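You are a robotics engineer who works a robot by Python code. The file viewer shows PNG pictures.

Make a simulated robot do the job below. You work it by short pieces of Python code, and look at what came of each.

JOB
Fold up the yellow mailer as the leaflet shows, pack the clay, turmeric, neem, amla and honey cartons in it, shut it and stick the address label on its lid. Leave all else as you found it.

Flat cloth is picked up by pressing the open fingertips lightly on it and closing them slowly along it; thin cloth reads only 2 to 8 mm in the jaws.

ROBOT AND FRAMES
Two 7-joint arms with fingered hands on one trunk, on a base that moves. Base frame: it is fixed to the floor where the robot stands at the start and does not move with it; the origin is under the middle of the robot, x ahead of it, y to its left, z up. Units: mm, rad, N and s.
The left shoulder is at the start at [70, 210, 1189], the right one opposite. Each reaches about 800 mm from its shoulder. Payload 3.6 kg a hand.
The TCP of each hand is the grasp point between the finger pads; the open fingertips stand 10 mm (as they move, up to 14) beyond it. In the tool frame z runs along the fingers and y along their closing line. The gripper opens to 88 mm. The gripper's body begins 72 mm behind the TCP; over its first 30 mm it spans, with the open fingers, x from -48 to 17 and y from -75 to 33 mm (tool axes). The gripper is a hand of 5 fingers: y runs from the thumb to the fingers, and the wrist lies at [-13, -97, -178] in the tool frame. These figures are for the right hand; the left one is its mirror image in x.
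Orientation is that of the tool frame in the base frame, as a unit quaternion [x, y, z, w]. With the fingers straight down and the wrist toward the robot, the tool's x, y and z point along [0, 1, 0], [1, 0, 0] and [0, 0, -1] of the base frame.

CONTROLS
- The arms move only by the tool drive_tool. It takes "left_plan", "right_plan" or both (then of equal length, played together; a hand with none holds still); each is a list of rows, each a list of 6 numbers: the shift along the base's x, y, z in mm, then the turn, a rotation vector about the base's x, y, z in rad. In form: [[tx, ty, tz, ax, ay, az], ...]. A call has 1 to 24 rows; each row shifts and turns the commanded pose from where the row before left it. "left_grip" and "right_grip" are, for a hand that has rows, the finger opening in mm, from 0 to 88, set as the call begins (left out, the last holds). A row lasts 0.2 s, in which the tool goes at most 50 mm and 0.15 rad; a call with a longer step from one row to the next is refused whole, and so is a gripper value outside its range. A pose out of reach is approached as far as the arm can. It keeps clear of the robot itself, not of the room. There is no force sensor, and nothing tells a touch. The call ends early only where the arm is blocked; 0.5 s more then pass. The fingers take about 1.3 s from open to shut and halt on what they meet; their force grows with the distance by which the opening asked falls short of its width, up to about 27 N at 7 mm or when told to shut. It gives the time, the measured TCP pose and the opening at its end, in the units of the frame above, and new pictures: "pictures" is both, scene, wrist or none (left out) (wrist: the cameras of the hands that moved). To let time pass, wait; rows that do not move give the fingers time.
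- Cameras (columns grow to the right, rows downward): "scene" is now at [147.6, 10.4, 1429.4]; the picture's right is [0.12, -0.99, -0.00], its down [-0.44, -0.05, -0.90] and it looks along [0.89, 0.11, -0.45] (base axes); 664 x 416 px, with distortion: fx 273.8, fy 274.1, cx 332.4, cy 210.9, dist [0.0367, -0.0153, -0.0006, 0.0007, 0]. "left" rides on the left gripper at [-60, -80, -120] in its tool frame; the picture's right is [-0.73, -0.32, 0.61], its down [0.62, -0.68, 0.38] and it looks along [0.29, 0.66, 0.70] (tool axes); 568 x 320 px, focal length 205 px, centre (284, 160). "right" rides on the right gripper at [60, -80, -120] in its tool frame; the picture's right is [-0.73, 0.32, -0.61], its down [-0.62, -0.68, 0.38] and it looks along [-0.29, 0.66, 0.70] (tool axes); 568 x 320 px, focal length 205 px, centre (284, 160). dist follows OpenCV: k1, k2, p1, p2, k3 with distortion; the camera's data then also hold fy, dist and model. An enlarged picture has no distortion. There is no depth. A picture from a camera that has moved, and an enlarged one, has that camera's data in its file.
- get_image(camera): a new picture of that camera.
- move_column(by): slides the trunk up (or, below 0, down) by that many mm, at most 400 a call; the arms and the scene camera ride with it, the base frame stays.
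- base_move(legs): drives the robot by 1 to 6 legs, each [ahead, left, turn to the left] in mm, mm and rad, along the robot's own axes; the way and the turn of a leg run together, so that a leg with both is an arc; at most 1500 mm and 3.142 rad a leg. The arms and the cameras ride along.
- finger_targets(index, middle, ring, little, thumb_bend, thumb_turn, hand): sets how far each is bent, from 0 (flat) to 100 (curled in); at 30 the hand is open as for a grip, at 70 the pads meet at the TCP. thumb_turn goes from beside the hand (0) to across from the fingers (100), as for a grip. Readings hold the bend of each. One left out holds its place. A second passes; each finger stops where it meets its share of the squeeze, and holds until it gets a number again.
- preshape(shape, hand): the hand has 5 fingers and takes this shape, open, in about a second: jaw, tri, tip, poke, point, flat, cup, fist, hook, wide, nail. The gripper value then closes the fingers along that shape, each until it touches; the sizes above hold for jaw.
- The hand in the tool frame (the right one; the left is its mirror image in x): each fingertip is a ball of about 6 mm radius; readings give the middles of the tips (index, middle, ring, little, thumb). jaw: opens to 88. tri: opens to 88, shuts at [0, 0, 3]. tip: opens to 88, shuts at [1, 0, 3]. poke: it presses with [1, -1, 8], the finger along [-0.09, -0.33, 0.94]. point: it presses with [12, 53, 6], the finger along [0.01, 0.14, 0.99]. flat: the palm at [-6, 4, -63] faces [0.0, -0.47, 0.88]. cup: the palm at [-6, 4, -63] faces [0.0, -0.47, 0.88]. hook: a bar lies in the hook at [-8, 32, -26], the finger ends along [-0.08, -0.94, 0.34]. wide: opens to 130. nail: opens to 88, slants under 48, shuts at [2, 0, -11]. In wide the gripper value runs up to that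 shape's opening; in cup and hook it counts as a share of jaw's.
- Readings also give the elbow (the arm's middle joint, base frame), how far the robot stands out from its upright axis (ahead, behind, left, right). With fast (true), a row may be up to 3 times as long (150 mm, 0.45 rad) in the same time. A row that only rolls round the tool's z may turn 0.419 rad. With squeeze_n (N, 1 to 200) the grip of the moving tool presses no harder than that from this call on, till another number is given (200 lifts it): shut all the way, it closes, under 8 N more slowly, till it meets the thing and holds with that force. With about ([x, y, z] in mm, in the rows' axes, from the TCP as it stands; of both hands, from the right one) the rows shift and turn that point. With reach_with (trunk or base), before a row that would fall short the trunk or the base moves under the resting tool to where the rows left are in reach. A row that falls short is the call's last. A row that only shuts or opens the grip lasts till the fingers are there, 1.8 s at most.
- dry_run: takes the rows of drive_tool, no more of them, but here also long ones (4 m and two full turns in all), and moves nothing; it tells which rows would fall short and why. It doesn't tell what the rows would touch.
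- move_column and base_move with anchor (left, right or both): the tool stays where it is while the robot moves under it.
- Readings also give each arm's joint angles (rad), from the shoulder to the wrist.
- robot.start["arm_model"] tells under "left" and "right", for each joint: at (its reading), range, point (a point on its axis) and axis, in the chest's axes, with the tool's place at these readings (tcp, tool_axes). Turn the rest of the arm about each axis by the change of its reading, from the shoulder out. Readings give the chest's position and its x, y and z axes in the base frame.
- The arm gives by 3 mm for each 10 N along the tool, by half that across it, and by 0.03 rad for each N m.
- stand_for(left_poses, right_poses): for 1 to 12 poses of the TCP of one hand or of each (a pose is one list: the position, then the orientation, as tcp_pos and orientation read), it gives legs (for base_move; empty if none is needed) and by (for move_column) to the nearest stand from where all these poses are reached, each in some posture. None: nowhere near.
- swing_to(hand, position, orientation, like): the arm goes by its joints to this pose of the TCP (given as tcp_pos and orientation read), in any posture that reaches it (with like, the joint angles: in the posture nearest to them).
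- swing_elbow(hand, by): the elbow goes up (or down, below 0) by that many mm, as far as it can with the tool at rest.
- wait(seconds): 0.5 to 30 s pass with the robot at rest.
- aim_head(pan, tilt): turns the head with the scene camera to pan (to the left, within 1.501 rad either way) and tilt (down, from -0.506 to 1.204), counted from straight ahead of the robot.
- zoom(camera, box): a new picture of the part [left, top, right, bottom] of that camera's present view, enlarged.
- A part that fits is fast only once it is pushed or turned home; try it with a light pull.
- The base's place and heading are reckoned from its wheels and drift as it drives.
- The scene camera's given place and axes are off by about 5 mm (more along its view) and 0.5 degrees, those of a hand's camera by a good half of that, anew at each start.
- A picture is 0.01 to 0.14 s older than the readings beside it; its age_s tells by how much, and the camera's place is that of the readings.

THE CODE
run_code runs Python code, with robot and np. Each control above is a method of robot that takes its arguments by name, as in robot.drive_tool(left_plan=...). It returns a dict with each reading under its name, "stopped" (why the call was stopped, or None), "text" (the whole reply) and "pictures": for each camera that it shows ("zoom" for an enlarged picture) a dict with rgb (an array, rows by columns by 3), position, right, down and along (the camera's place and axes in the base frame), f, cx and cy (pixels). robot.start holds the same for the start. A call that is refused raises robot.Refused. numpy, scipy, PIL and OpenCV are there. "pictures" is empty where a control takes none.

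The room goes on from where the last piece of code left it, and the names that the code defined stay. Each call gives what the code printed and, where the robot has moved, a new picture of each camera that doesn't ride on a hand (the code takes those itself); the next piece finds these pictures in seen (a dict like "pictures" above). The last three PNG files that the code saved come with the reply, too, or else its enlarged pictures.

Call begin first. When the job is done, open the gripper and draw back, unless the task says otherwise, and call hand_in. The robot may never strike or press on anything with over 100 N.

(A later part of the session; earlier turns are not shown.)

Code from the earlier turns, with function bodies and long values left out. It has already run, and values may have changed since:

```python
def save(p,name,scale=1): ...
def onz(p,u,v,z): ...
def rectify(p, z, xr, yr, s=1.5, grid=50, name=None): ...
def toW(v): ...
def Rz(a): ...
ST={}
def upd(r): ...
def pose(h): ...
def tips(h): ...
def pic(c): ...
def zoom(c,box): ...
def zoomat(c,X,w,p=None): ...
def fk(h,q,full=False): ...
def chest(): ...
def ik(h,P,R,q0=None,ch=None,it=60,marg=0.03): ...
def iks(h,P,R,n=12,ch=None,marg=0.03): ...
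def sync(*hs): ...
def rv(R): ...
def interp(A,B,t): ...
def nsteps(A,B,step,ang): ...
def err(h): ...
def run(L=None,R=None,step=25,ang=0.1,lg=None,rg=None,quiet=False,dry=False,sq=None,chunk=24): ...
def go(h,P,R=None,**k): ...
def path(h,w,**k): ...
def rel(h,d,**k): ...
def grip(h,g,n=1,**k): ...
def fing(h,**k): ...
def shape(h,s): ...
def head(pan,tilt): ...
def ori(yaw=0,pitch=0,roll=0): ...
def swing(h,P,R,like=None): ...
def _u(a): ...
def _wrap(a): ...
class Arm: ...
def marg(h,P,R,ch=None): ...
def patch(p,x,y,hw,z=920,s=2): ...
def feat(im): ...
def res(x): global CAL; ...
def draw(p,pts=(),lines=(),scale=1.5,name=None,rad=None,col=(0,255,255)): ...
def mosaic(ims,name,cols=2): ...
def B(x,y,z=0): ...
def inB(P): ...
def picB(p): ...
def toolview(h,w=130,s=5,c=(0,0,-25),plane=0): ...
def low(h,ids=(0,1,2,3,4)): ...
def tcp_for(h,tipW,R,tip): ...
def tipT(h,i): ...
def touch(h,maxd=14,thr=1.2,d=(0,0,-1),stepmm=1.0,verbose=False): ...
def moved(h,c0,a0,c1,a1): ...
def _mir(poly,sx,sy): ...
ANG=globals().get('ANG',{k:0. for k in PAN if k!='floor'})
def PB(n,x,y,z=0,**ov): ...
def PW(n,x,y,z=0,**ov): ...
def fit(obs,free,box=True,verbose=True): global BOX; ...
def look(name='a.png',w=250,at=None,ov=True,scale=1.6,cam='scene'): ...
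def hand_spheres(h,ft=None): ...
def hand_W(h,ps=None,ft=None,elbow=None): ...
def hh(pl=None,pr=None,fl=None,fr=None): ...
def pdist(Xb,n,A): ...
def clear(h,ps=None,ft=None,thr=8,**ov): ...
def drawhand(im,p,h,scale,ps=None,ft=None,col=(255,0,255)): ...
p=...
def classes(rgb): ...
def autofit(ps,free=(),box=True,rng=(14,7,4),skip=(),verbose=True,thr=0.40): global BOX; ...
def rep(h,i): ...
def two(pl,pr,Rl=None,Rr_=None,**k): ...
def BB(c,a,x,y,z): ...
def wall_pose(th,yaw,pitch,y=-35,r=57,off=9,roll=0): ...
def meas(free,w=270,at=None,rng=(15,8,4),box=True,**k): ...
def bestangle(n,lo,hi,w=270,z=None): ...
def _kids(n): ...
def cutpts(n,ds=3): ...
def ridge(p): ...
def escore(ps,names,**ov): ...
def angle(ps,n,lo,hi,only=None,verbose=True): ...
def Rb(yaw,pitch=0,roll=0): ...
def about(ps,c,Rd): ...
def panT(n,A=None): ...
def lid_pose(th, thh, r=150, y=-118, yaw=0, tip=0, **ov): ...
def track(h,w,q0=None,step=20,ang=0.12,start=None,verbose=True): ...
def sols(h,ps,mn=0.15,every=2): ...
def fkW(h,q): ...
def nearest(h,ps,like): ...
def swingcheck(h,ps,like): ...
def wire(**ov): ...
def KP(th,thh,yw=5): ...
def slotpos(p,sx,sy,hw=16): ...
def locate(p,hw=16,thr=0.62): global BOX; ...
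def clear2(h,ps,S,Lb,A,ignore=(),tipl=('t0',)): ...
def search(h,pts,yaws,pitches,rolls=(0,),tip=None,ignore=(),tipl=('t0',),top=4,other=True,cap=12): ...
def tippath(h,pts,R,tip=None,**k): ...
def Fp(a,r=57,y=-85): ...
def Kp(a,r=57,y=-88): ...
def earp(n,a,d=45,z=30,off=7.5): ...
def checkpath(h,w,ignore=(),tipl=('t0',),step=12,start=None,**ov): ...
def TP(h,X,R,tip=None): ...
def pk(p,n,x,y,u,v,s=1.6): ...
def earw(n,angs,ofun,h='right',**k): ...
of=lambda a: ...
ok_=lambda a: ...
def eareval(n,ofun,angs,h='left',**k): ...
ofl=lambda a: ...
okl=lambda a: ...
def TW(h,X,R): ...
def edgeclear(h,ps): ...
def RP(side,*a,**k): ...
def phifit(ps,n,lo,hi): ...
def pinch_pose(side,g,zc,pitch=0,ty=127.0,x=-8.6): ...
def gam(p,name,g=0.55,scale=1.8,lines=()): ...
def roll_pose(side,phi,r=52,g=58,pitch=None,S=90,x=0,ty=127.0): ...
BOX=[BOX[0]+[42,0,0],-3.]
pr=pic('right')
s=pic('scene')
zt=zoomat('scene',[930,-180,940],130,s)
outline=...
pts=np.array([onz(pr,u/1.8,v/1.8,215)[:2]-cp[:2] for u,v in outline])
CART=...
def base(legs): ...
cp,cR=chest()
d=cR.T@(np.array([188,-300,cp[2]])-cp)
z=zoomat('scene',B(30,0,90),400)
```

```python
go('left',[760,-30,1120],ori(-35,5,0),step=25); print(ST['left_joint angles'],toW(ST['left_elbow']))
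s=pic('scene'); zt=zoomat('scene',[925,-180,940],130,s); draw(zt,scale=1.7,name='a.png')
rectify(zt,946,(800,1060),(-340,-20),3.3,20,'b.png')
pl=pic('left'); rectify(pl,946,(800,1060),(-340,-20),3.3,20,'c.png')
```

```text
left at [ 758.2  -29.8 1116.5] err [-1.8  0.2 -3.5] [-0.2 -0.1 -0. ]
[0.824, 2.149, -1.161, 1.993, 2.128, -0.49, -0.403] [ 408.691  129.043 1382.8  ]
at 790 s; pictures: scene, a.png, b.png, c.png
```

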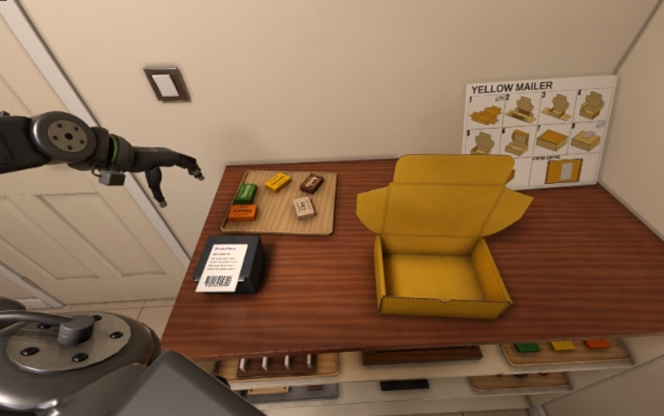

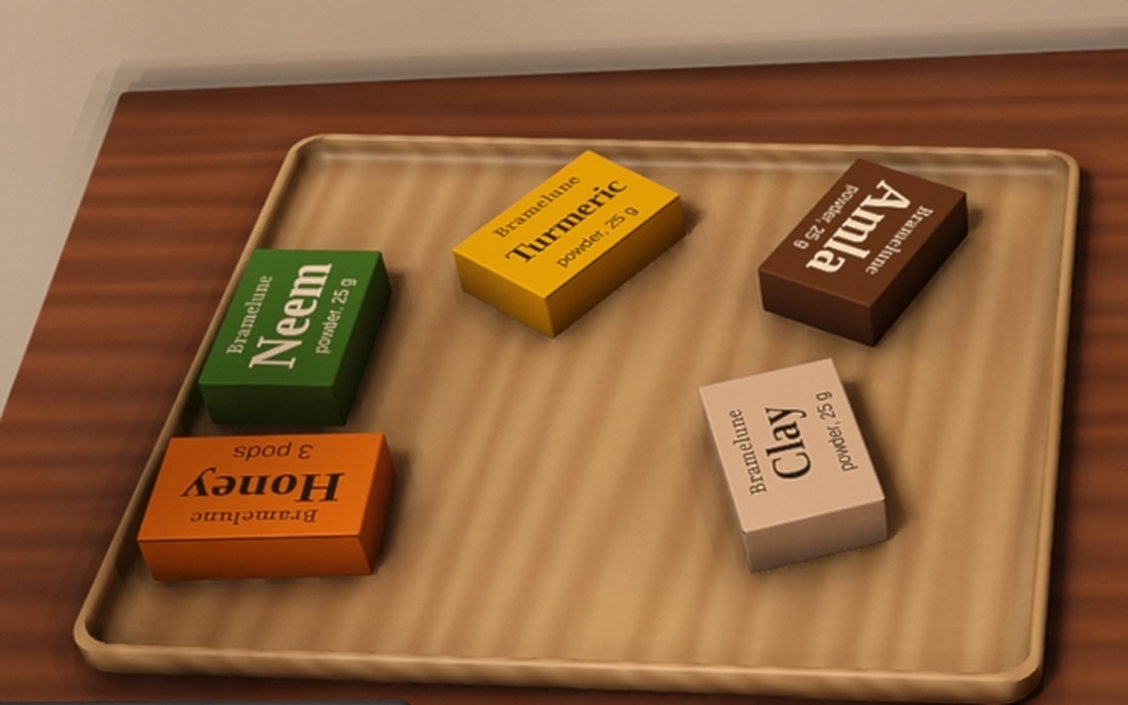

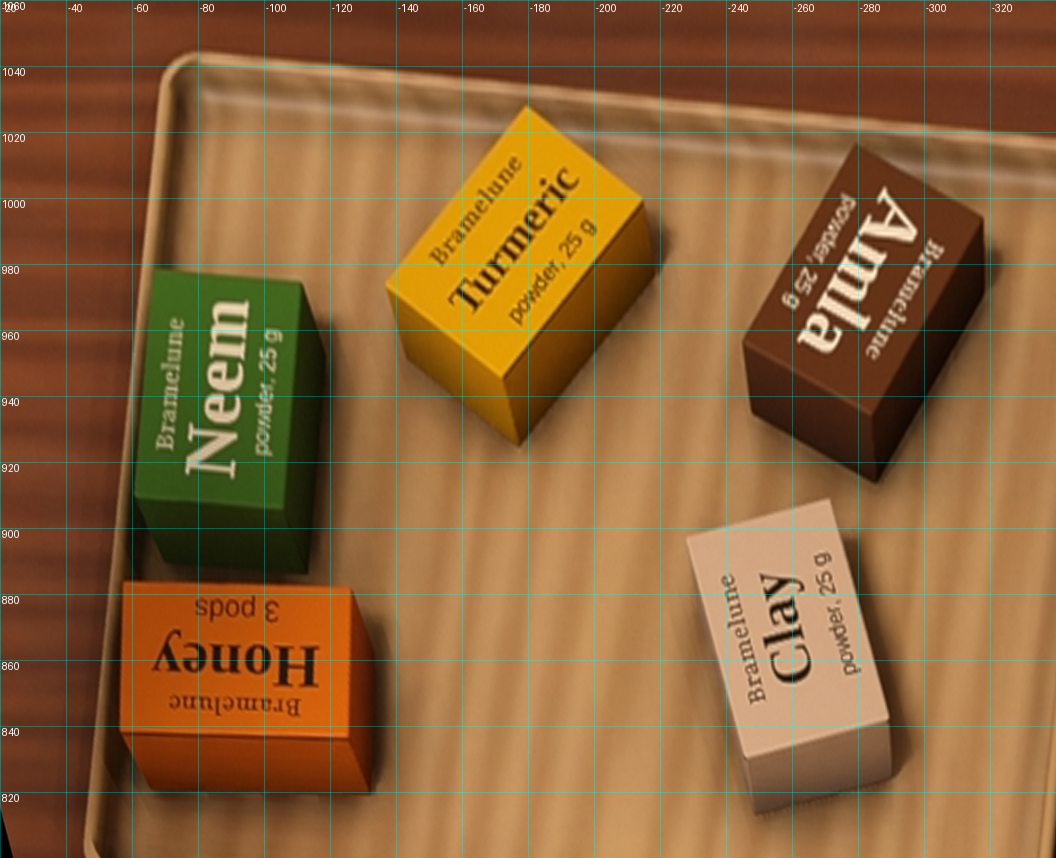

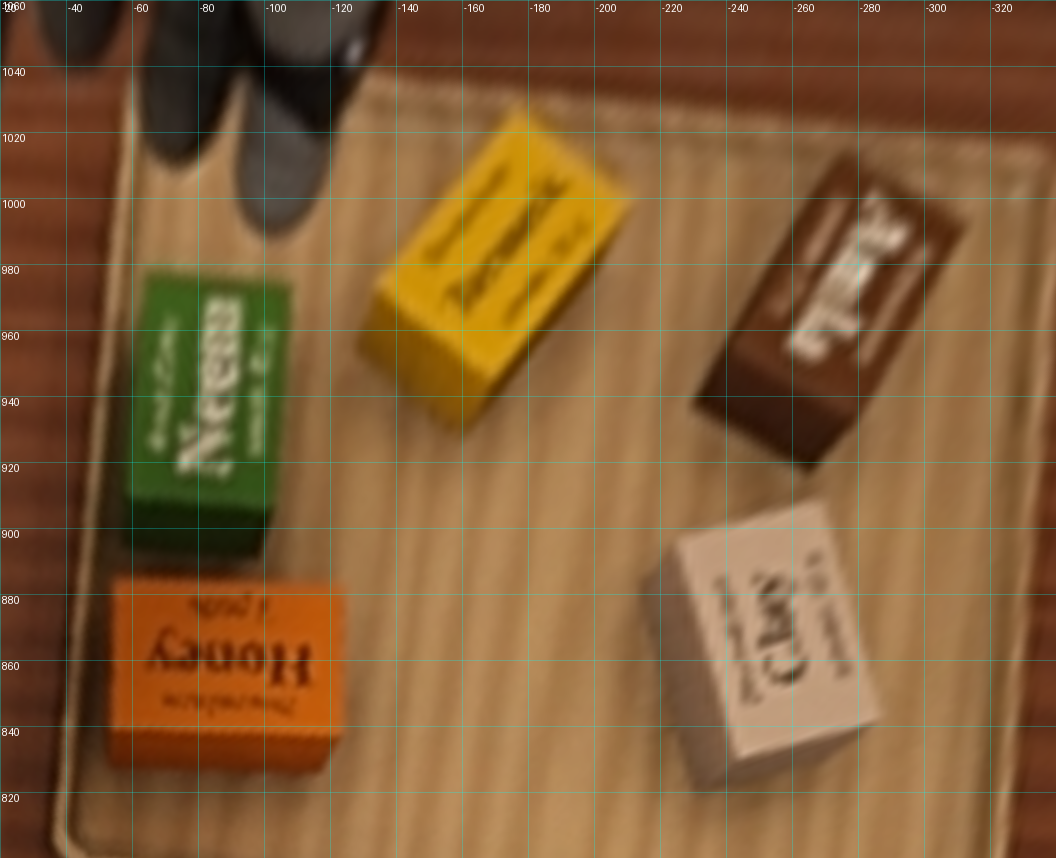

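```python
CART={'honey':((862,-90),-1.5),'neem':((945,-85),-4),'turmeric':((989,-175),-38.5),'amla':((977.5,-281),-29.5),'clay':((872,-258),15)}
def cpose(n,z,off=5):
    (x,y),a=CART[n]; R=ori(a); return (np.array([x,y,z])-R@[off,0,0],R)
def cwire(n,L=69,Wd=45,z=944):
    (x,y),a=CART[n]
    if n=='honey': a+=90
    return [[np.array([x,y,z])+Rz(a)@[sx*L/2,sy*Wd/2,0] for sx,sy in[(1,1),(1,-1),(-1,-1),(-1,1),(1,1)]]]
sols('left',cpose('clay',1030),0.12,3); print(); sols('left',(B(15,-70,12),Rb(0)),0.05,2)
```

```text
[-0.98  2.41  0.42  1.67 -1.95  0.88 -1.27] 0.16 [ 637.  -90. 1385.]
   [-0.98  2.41  0.42  1.67  1.19 -0.88  1.87] 0.16 [ 637.  -90. 1385.]
   [ 1.64  1.04 -1.89  1.67 -2.23  1.28 -1.53] 0.13 [ 638.  -29. 1281.]
   [ 1.94  0.94 -2.32  1.67 -2.1   1.12 -1.41] 0.25 [ 640.  -47. 1330.]
   [ 1.76  1.01 -2.04  1.67  0.96 -1.23  1.65] 0.19 [ 639.  -33. 1297.]
   [ 2.01  0.89 -2.43  1.67  1.08 -1.06  1.77] 0.13 [ 640.  -56. 1345.]

   [ 1.52 -0.05 -2.07  1.31 -2.14  1.31 -1.1 ] 0.1 [ 595. -343. 1247.]
   [ 1.61 -0.11 -2.2   1.31 -2.02  1.21 -1.04] 0.2 [ 586. -355. 1270.]
   [ 1.69 -0.18 -2.33  1.31 -1.9   1.11 -1.  ] 0.23 [ 574. -368. 1291.]
   [ 1.76 -0.25 -2.46  1.31 -1.78  1.01 -0.96] 0.11 [ 558. -381. 1309.]
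   [ 1.52 -0.05 -2.07  1.31  1.   -1.31  2.04] 0.1 [ 595. -343. 1247.]
   [ 1.61 -0.11 -2.2   1.31  1.12 -1.21  2.1 ] 0.2 [ 586. -355. 1270.]
   [ 1.69 -0.18 -2.33  1.31  1.24 -1.11  2.14] 0.23 [ 574. -368. 1291.]
   [ 1.76 -0.25 -2.46  1.31  1.36 -1.01  2.18] 0.11 [ 558. -381. 1309.]
at 790 s; pictures: none, as the robot has not moved
```

```python
import inspect
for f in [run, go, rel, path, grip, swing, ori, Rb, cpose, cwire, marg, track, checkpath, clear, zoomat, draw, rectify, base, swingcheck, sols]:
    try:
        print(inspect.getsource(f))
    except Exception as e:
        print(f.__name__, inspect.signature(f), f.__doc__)
p=pic('scene'); save(p['rgb'] if isinstance(p,dict) else p,'s.png')
print(CART, BOX, ANG)
print(pose('left'), pose('right'))
```

```text
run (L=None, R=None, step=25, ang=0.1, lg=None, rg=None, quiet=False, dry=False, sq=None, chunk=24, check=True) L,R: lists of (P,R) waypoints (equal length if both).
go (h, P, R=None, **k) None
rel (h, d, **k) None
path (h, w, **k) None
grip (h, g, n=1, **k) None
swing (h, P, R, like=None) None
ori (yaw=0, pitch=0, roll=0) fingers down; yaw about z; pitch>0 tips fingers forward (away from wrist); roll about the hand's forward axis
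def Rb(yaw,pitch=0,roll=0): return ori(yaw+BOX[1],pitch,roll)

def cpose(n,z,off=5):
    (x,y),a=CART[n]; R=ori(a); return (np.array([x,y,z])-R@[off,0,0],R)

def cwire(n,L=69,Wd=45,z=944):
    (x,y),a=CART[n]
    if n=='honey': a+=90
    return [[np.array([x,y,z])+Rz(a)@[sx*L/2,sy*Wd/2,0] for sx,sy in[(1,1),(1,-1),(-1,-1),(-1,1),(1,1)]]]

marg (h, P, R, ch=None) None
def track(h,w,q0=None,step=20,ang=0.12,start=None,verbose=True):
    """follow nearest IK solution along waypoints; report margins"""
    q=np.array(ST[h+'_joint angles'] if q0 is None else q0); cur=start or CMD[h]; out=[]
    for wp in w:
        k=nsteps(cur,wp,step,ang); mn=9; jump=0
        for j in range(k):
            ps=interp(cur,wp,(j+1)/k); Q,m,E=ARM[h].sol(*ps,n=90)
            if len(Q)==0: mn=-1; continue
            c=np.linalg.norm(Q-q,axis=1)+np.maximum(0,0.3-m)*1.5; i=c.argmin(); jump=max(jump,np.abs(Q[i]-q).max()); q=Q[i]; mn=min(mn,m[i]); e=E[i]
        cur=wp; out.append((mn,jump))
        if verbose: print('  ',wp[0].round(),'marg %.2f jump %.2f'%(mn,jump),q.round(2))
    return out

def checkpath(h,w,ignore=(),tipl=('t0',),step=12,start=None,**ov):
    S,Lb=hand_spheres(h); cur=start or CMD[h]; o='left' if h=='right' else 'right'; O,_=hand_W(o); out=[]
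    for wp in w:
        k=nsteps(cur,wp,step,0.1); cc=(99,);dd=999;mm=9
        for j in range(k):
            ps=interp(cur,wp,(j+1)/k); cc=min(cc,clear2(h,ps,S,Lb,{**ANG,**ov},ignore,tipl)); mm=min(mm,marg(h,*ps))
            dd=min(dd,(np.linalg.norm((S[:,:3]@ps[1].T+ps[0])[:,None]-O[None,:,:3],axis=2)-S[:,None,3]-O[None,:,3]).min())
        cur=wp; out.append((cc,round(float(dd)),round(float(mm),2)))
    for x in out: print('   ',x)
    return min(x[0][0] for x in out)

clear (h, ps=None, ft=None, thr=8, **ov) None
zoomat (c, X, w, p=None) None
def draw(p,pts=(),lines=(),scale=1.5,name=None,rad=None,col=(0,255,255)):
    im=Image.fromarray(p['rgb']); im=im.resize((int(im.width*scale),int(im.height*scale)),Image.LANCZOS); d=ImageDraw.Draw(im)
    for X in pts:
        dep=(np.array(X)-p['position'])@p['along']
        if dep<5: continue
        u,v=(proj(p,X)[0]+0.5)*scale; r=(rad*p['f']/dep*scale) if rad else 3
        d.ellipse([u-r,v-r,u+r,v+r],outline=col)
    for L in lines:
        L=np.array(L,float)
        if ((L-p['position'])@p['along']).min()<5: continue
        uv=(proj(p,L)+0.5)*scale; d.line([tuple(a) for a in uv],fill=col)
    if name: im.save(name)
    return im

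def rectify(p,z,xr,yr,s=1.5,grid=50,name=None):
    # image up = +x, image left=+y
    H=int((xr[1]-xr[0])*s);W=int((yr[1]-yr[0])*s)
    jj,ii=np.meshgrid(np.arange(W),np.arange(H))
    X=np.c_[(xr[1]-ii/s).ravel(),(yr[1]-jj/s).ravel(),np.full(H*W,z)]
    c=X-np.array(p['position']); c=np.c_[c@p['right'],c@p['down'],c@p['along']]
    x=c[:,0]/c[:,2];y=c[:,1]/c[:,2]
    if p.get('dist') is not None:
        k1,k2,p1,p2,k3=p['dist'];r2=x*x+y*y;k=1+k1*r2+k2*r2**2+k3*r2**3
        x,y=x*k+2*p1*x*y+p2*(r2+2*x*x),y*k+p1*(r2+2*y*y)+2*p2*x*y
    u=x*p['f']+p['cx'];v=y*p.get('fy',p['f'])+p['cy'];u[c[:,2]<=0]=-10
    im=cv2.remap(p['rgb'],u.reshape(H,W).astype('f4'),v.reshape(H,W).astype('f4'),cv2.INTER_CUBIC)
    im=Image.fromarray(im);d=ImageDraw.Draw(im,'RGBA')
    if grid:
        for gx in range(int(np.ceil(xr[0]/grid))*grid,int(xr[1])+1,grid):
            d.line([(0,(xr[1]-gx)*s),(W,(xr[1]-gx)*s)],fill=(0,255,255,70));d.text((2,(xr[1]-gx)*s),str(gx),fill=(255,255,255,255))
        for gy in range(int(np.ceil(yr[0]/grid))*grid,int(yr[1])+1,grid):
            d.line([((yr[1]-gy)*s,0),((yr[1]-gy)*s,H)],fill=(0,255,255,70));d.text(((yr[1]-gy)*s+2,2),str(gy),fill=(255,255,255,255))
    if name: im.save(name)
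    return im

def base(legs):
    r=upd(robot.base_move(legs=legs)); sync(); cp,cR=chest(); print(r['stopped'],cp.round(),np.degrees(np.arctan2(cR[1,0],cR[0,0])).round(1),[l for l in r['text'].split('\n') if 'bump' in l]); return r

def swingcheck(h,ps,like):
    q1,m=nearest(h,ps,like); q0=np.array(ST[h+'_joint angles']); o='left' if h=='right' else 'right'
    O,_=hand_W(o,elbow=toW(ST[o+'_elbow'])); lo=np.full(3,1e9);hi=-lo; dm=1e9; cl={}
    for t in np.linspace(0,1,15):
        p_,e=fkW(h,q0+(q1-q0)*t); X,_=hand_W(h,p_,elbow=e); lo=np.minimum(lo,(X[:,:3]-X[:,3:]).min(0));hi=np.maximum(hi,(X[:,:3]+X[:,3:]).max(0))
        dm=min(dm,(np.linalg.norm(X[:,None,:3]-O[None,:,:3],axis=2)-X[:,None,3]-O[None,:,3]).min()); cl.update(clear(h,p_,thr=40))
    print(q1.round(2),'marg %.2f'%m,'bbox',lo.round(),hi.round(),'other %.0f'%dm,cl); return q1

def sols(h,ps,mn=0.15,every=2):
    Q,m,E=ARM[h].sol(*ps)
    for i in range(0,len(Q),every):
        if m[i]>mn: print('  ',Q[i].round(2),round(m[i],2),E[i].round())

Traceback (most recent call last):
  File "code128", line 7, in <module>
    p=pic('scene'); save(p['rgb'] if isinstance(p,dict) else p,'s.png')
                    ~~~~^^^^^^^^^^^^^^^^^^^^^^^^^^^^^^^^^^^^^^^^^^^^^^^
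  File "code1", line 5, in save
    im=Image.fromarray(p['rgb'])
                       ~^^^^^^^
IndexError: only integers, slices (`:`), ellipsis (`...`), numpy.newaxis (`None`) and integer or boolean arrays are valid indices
at 790 s; pictures: none, as the robot has not moved
```

```python
p=pic('scene'); 
L=[]
for n in CART: L+=cwire(n)
draw(p,lines=L+wire(),scale=2,name='s.png')
rectify(p,944,(760,1060),(-370,-20),s=2.5,name='r.png')
print(CART, BOX, ANG)
print(pose('left'), pose('right'))
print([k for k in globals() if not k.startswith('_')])
```

```text
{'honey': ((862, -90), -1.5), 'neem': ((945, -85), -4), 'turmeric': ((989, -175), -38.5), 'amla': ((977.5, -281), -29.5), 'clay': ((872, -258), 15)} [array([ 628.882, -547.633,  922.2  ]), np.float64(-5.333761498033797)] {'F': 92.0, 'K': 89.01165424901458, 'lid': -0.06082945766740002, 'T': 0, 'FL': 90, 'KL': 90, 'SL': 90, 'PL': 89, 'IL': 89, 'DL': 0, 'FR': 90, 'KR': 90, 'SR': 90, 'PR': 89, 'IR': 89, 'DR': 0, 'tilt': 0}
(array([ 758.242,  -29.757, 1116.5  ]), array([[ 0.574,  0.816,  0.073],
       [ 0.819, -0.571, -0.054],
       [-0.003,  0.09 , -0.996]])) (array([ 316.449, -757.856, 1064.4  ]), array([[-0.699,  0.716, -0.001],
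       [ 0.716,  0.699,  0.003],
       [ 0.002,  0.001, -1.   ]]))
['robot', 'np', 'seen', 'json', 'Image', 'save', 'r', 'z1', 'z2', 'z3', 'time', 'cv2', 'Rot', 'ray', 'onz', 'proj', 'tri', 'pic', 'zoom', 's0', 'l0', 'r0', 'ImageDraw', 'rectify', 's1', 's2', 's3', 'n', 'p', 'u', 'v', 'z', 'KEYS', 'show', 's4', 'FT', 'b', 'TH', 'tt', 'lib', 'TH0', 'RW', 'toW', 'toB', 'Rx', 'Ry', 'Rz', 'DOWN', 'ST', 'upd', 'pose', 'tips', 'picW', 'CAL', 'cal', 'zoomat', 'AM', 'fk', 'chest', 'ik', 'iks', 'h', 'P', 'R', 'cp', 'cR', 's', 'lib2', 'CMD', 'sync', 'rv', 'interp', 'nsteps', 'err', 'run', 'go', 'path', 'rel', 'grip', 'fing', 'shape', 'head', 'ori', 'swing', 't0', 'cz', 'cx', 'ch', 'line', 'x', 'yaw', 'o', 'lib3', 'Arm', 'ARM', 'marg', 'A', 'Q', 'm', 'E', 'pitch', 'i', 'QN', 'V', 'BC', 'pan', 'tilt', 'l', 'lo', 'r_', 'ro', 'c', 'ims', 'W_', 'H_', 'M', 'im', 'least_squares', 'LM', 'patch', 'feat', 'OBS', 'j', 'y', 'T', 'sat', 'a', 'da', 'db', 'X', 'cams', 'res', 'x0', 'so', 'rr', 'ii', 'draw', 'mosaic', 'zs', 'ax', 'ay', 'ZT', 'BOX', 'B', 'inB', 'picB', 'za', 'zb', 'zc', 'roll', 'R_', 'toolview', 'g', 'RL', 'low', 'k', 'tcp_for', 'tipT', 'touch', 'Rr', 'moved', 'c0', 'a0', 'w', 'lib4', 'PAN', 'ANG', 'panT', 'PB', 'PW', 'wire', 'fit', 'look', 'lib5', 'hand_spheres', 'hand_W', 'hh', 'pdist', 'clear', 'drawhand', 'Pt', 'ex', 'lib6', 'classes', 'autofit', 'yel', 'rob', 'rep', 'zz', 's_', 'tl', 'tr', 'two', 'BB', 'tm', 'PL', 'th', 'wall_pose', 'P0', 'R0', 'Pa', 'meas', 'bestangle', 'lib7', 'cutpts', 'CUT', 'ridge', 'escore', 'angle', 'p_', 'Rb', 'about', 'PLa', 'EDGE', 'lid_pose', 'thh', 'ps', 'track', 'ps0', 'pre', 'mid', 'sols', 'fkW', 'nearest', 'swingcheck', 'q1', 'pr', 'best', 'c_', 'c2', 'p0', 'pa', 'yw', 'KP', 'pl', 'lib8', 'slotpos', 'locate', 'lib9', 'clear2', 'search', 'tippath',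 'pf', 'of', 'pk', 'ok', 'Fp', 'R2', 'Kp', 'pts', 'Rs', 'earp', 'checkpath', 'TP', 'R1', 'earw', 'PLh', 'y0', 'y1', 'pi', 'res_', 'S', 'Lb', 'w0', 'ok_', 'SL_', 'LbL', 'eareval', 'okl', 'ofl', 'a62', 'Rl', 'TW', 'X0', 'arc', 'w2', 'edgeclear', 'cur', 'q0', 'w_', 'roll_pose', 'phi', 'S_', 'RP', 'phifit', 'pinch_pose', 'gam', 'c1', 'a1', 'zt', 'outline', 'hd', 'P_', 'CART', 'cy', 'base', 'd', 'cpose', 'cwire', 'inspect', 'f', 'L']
at 790 s; pictures: s.png, r.png
```

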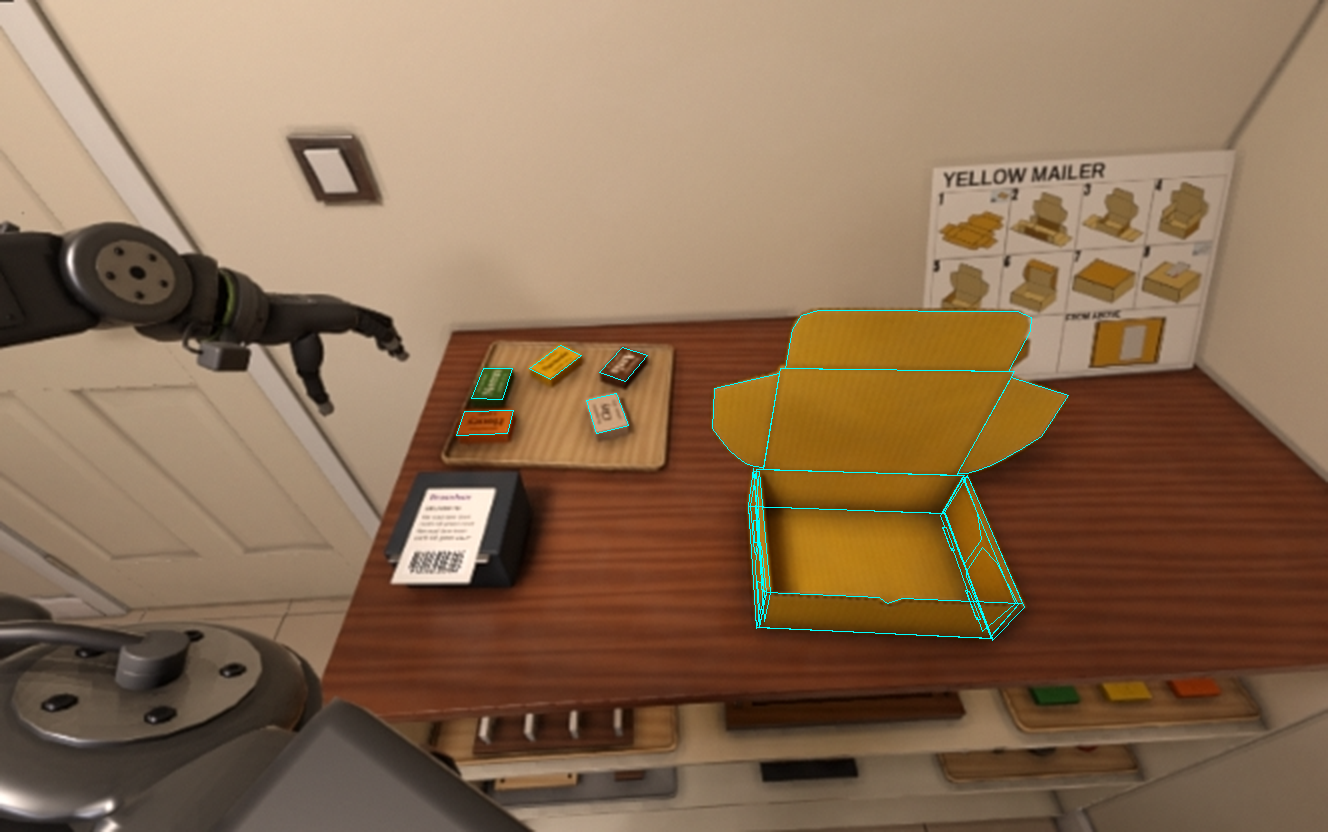

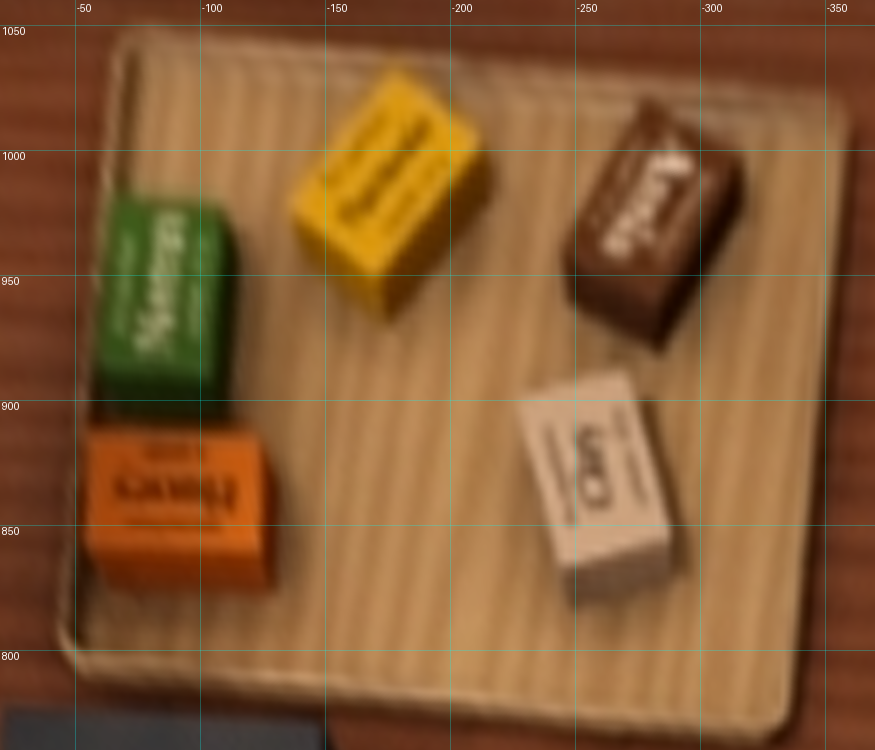

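```python
for ro in (-10,10):
    R=Rb(-90,0,ro); print(ro,(R@[13,-97,-178]).round(),(R@[36,30,-13]).round())
print([tipT('left',i).round(1) for i in range(5)])
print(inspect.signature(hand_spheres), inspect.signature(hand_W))
def ftfor(g):
    o=np.array([[-5,49,2],[9,50,3],[23,50,0],[36,48,-16],[0,-50,1.]]); c=np.array([[-5,6,3],[9,6,3],[23,6,0],[36,8,-10],[0,-7,3.]])
    return c+(o-c)*g/88
for ro in (0,-10,10):
    R=Rb(-90,0,ro)
    for (x,y) in [(28,-62),(28,-58),(28,55)]:
        ps=(B(x,y,15),R)
        print(ro,x,y,'marg %.2f'%marg('left',*ps),clear('left',ps,ft=ftfor(54),thr=10))
    R=ori(-75,0,ro); print(' pick',marg('left',np.array([870,-258,939.]),R))
```

```text
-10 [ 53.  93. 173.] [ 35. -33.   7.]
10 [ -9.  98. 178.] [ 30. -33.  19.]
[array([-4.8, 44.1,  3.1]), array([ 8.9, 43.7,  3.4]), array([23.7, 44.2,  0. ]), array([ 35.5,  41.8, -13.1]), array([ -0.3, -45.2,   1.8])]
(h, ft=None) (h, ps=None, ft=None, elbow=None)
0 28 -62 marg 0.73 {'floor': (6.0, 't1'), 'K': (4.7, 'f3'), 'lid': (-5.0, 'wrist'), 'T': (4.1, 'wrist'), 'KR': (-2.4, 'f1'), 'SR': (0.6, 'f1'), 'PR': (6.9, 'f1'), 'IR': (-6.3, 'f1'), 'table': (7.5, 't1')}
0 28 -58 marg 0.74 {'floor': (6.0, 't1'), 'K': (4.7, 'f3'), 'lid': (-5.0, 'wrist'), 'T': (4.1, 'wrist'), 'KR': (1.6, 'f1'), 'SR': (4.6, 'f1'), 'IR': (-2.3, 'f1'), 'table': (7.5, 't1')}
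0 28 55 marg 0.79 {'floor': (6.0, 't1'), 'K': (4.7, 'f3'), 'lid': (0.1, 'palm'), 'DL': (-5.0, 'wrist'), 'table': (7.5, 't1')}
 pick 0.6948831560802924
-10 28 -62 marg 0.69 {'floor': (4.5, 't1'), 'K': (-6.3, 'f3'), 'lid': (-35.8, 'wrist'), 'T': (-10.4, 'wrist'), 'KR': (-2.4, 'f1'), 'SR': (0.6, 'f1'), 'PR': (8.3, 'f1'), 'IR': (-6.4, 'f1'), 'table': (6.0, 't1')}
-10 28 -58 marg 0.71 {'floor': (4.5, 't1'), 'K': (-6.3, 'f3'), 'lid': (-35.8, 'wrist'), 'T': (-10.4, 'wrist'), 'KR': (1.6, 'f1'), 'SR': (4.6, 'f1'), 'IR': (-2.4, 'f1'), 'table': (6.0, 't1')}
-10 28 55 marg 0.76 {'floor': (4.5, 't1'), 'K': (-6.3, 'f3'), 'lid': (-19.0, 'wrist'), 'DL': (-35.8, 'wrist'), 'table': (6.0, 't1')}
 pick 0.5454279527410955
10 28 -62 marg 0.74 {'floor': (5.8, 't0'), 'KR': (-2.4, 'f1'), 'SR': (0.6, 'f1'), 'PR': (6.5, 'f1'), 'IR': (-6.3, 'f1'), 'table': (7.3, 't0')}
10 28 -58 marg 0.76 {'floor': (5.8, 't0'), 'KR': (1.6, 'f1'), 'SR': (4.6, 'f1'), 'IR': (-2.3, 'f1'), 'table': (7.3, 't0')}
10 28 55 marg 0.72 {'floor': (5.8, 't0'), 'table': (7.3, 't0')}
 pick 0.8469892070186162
at 790 s; pictures: none, as the robot has not moved
```

```python
def gpose(x,y,z,yaw,roll=0,off=5,pitch=0):
    R=ori(yaw,pitch,roll); return (np.array([x,y,z],float)-ori(yaw)@[off,0,0],R)
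ps=gpose(872,-258,1000,-75,8)
w=[(np.array([830,-180,1070.]),ori(-60,0,4)),ps]
track('left',w); checkpath('left',w)
run(L=w,lg=64)
pl=pic('left'); p=pic('scene')
a=draw(pl,pts=tips('left'),lines=cwire('clay')+cwire('amla')+cwire('turmeric'),scale=2,name='a.png')
z=zoomat('scene',np.array([872,-258,960.]),160); draw(z,pts=tips('left'),lines=cwire('clay'),scale=1,name='b.png')
print(err('left'),ST['left_joint angles'])
```

```text
[ 830. -180. 1070.] marg 0.47 jump 0.28 [ 0.75  1.48 -0.77  1.74  1.64 -0.92 -0.35]
   [ 867. -259. 1000.] marg 0.32 jump 0.11 [ 0.68  1.03 -0.59  1.45  1.42 -1.08 -0.69]
    ((99,), 677, 0.53)
    ((69.6, 'table', 't0'), 649, 0.62)
left at [ 865.  -259.2 1000.3] err [-2.2  0.1  0.3] [-0.1 -0.  -0.3]
(array([-2.156,  0.131,  0.3  ]), array([-0.099, -0.014, -0.309])) [0.754, 1.096, -0.735, 1.47, 1.497, -1.0, -0.682]
at 793 s; pictures: scene, a.png, b.png
```

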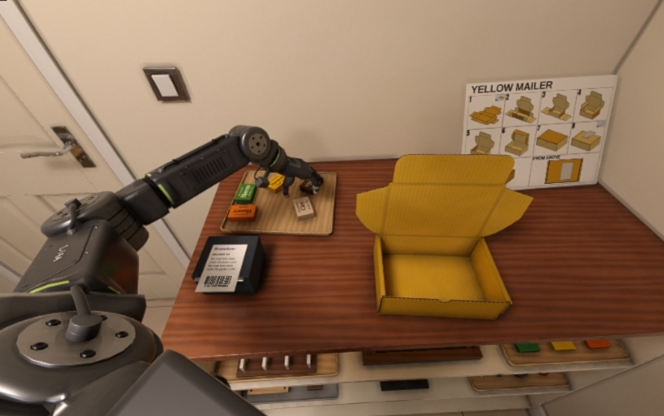

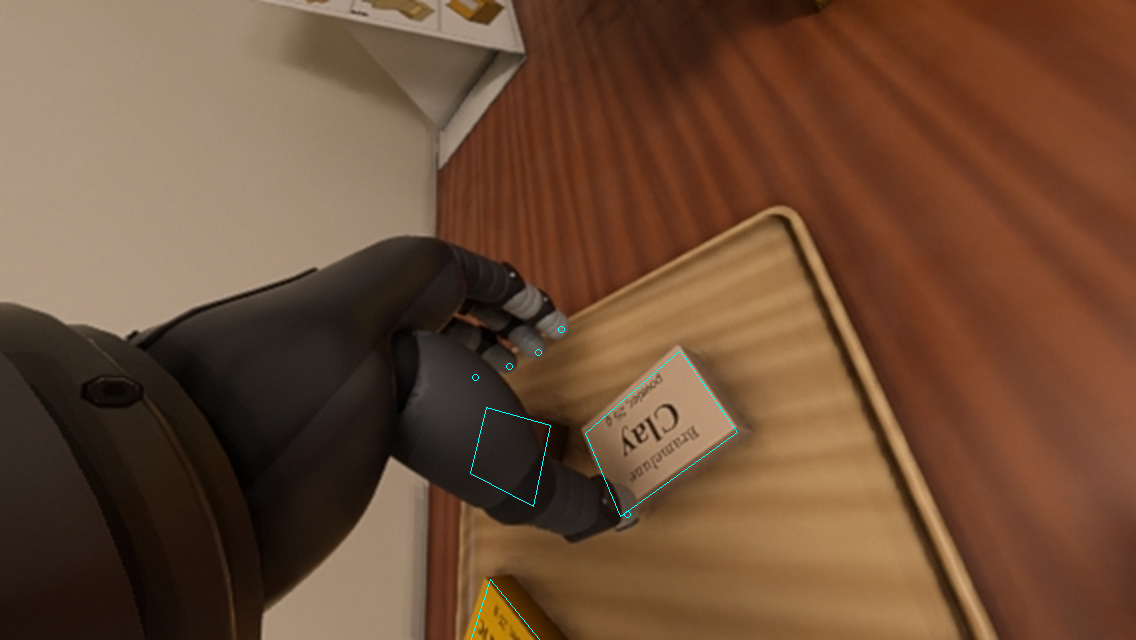

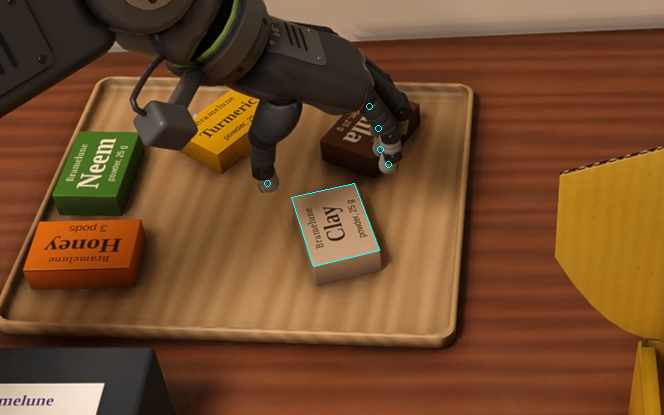

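```python
ps=gpose(873,-258.5,938.5,-75,8)
go('left',*ps,step=15)
print(tips('left').round(1))
grip('left',0,sq=8)
print(ST['left_opening'] if 'left_opening' in ST else [k for k in ST], tips('left').round(1))
rel('left',[0,0,40],step=12)
pl=pic('left')
draw(pl,pts=tips('left'),scale=2,name='a.png')
z=zoomat('scene',np.array([872,-258,970.]),160); draw(z,pts=tips('left'),lines=[np.array(cwire('clay')[0])+[0,0,40]],scale=1,name='b.png')
print([tipT('left',i).round(1) for i in range(5)])
```

```text
left at [ 866.  -259.9  938.4] err [-2.1 -0.1 -0.1] [-0.1 -0.  -0.2]
[[ 871.1 -298.4  934.6]
 [ 884.7 -293.4  936.6]
 [ 899.4 -292.1  941.4]
 [ 906.9 -287.   954.6]
 [ 857.3 -221.7  935. ]]
left at [ 867.3 -259.6  938.5] err [-0.9  0.2  0. ] [-0.1 -0.  -0.2]
['stopped', 't', 'left_tcp_pos', 'left_orientation', 'left_grip_width', 'left_shape', 'left_bend', 'left_fingertips', 'left_joint angles', 'left_elbow', 'right_tcp_pos', 'right_orientation', 'right_grip_width', 'right_shape', 'right_bend', 'right_fingertips', 'right_joint angles', 'right_elbow', 'trunk travel left (down, up)', 'robot x, y, heading', 'stands out', 'chest position', 'chest axes', 'head pan, tilt', 'taken', "left joints allow a turn about the tool's z of", "right joints allow a turn about the tool's z of", 'right hand out of reach, approached as far as the arm can', 'left hand out of reach, approached as far as the arm can'] [[ 869.6 -285.8  935.5]
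 [ 882.1 -282.9  937.2]
 [ 896.3 -278.6  941.3]
 [ 905.3 -272.6  953.5]
 [ 860.1 -232.6  936.1]]
left at [ 867.8 -259.8  979.4] err [-0.4  0.   0.9] [-0.1 -0.  -0.2]
[array([-4.8, 25.9,  2.4]), array([ 8.1, 26.3,  2.5]), array([23.3, 25.8,  0.5]), array([ 35.2,  22.3, -10.2]), array([ -0.4, -28. ,   2.3])]
at 799 s; pictures: scene, a.png, b.png
```

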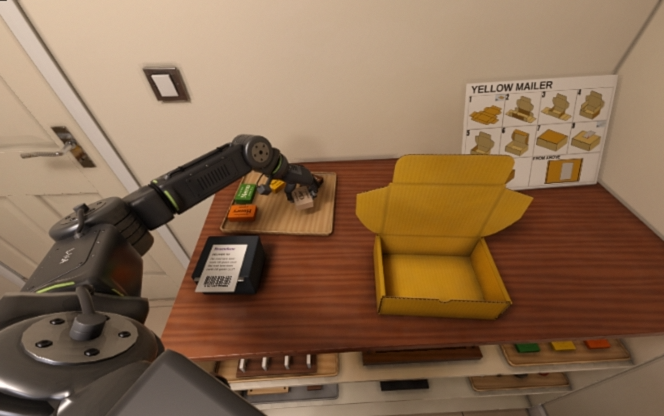

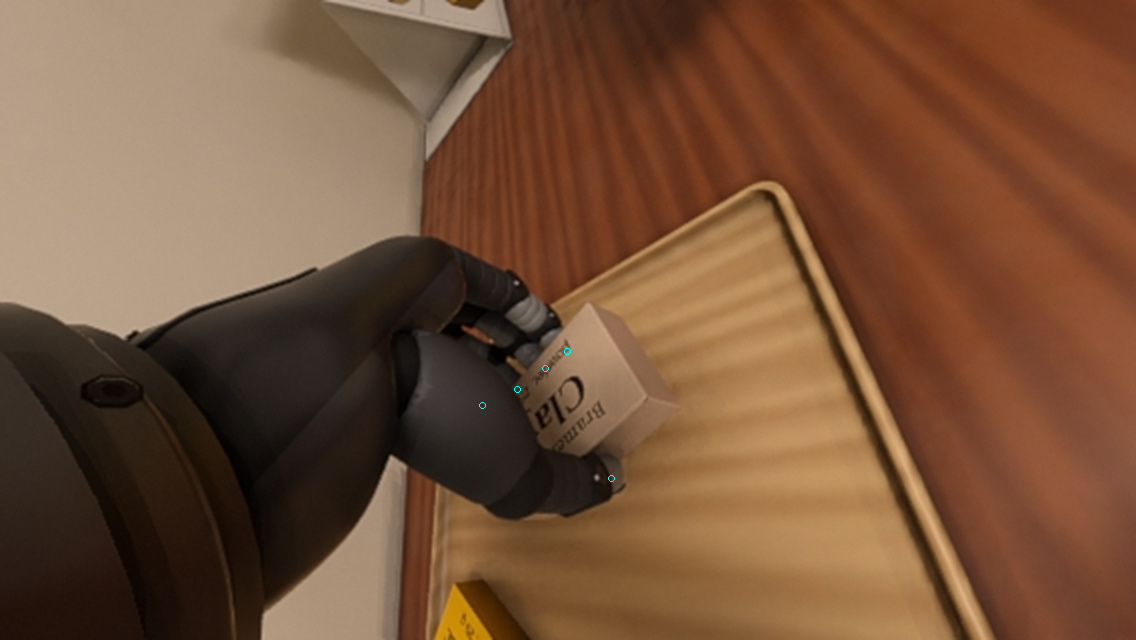

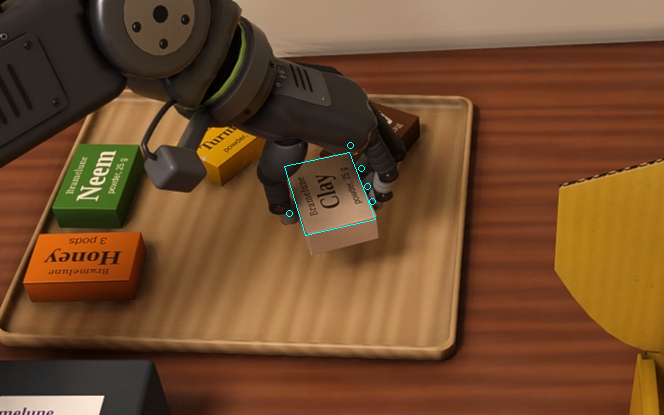

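```python
def bpose(x,y,z,yaw,roll=0,off=5,pitch=0):
    R=Rb(yaw,pitch,roll); return (B(x,y,z)-Rb(yaw)@[off,0,0],R)
def cbox(x,y,yaw,z=19,L=69,Wd=45):
    # yaw: direction of long axis in box frame
    pts=[B(x,y,z)+Rz(yaw+BOX[1])@[sx*L/2,sy*Wd/2,0] for sx,sy in[(1,1),(1,-1),(-1,-1),(-1,1),(1,1)]]
    return [pts]
w=[gpose(850,-250,1050,-78,8),gpose(660,-270,1050,-90,8),bpose(0,120,125,-90,8),bpose(10,-45,120,-90,8),bpose(28,-48,100,-90,8)]
track('left',w); m=checkpath('left',w)
print(clear('left',bpose(30,-50,14,-90,8),thr=12))
if m>8:
    run(L=w,step=30)
    z=zoomat('scene',B(20,-20,60),330); draw(z,pts=tips('left'),lines=wire()+cbox(28,-48,0,105.5),scale=1.5,name='b.png')
    draw(pic('left'),pts=tips('left'),lines=wire(),scale=2,name='a.png')
```

```text
[ 845. -251. 1050.] marg 0.32 jump 0.05 [ 0.78  1.18 -0.69  1.6   1.56 -1.09 -0.65]
   [ 655. -270. 1050.] marg 0.19 jump 0.58 [-0.07  1.53 -0.1   2.33  1.5  -0.82 -0.35]
   [ 635. -428. 1047.] marg 0.15 jump 0.24 [ 0.79  0.85 -0.83  2.17  1.13 -1.26 -0.11]
   [ 630. -593. 1042.] marg 0.15 jump 0.12 [ 1.2   0.42 -1.27  1.69  1.08 -1.11  0.04]
   [ 647. -598. 1022.] marg 0.33 jump 0.04 [ 1.18  0.41 -1.28  1.6   1.09 -1.05 -0.03]
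    ((59.0, 'table', 't0'), 642, 0.64)
    ((70.2, 'DL', 'f1'), 498, 0.19)
    ((41.5, 'DL', 't3'), 363, 0.19)
    ((34.5, 'lid', 't3'), 262, 0.37)
    ((16.1, 'lid', 't3'), 266, 0.69)
{'floor': (5.0, 't0'), 'IR': (8.6, 'f1'), 'table': (6.5, 't0')}
left at [ 647.2 -598.  1021. ] err [-0.2 -0.5 -1.2] [-0.1  0.2  0.1]
at 804 s; pictures: scene, b.png, a.png
```

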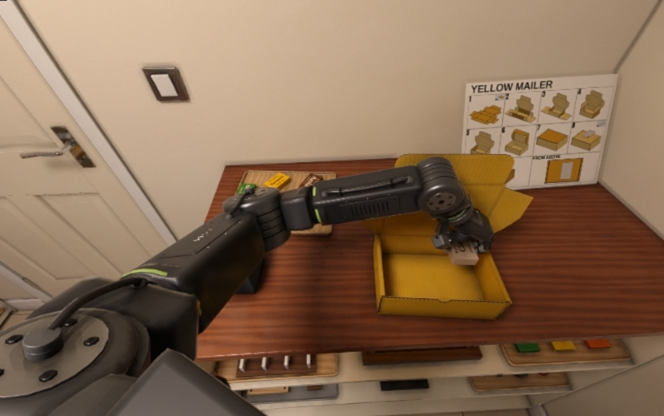

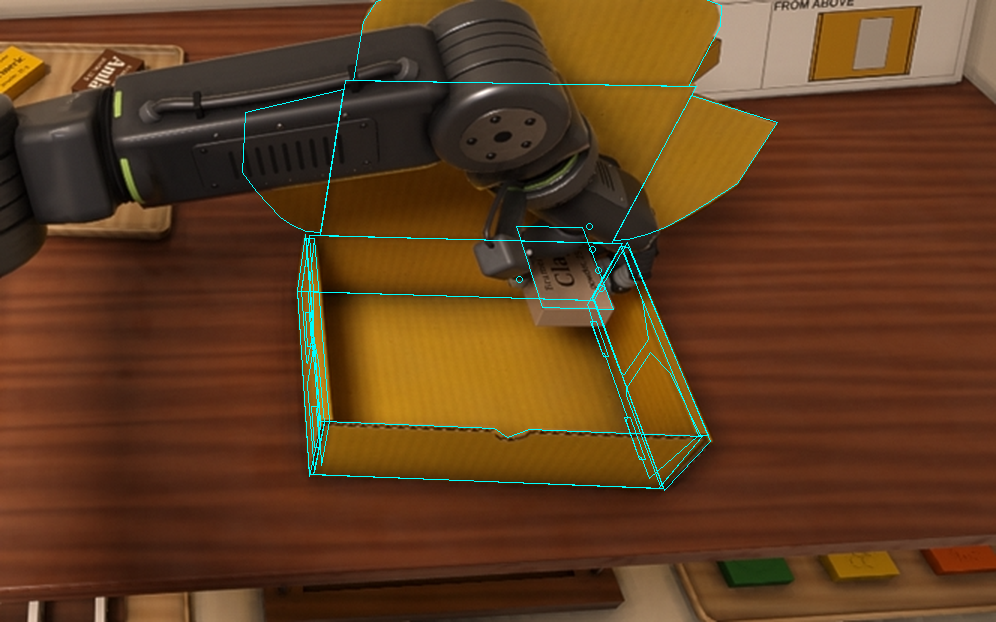

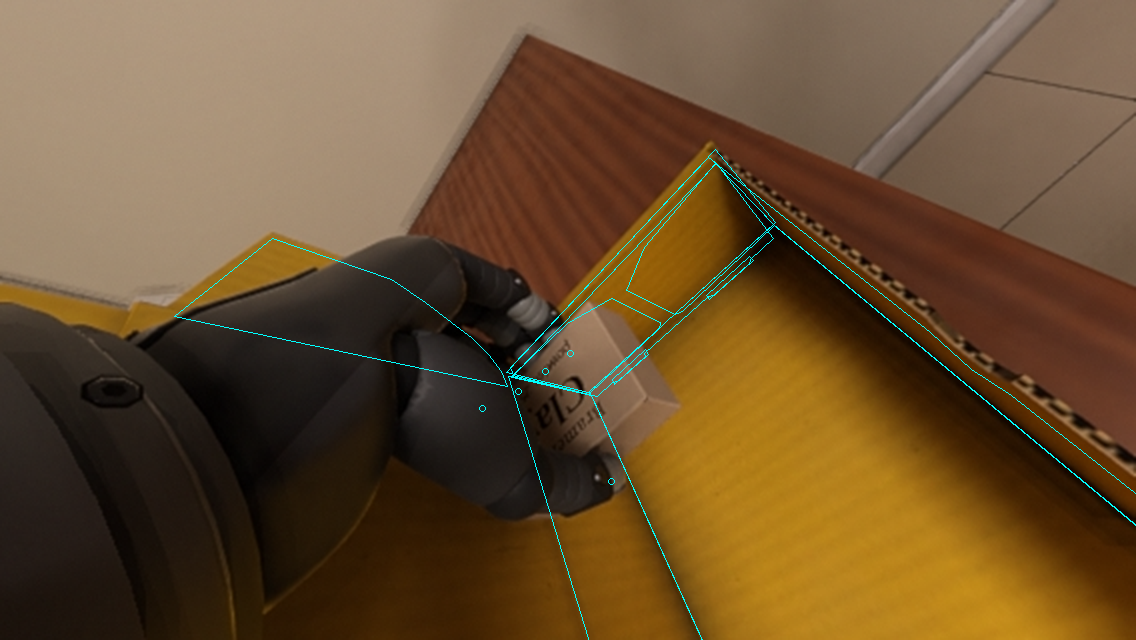

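```python
run(L=[bpose(31,-48,30,-90,8)],step=18,quiet=True); run(L=[bpose(31,-48,13.5,-90,8)],step=8)
print(ST['left_grip_width'], inB(pose('left')[0]))
z=zoomat('scene',B(20,-20,40),260); draw(z,lines=wire()+cbox(31,-48,0),scale=1.5,name='b.png')
grip('left',54)
print(ST['left_grip_width'],clear('left',thr=10))
run(L=[bpose(29,-46,45,-90,8),bpose(15,-40,125,-90,8)],step=18)
z=zoomat('scene',B(20,-20,40),260); draw(z,lines=wire()+cbox(31,-48,0),scale=1.5,name='c.png')
```

```text
left at [ 648.9 -597.7  935.7] err [-1.4  0.2  0. ] [-0.2  0.1  0.1]
40.1 [ 24.556 -47.95   13.5  ]
left at [ 649.3 -597.8  935.3] err [-1.1  0.1 -0.4] [-0.2  0.2  0.1]
53.3 {'floor': (2.9, 't0'), 'IR': (7.9, 'f1'), 'table': (4.4, 't0')}
left at [ 632.6 -588.7 1046. ] err [-2.5 -0.3 -1.2] [-0.2  0.1  0.1]
at 810 s; pictures: scene, b.png, c.png
```

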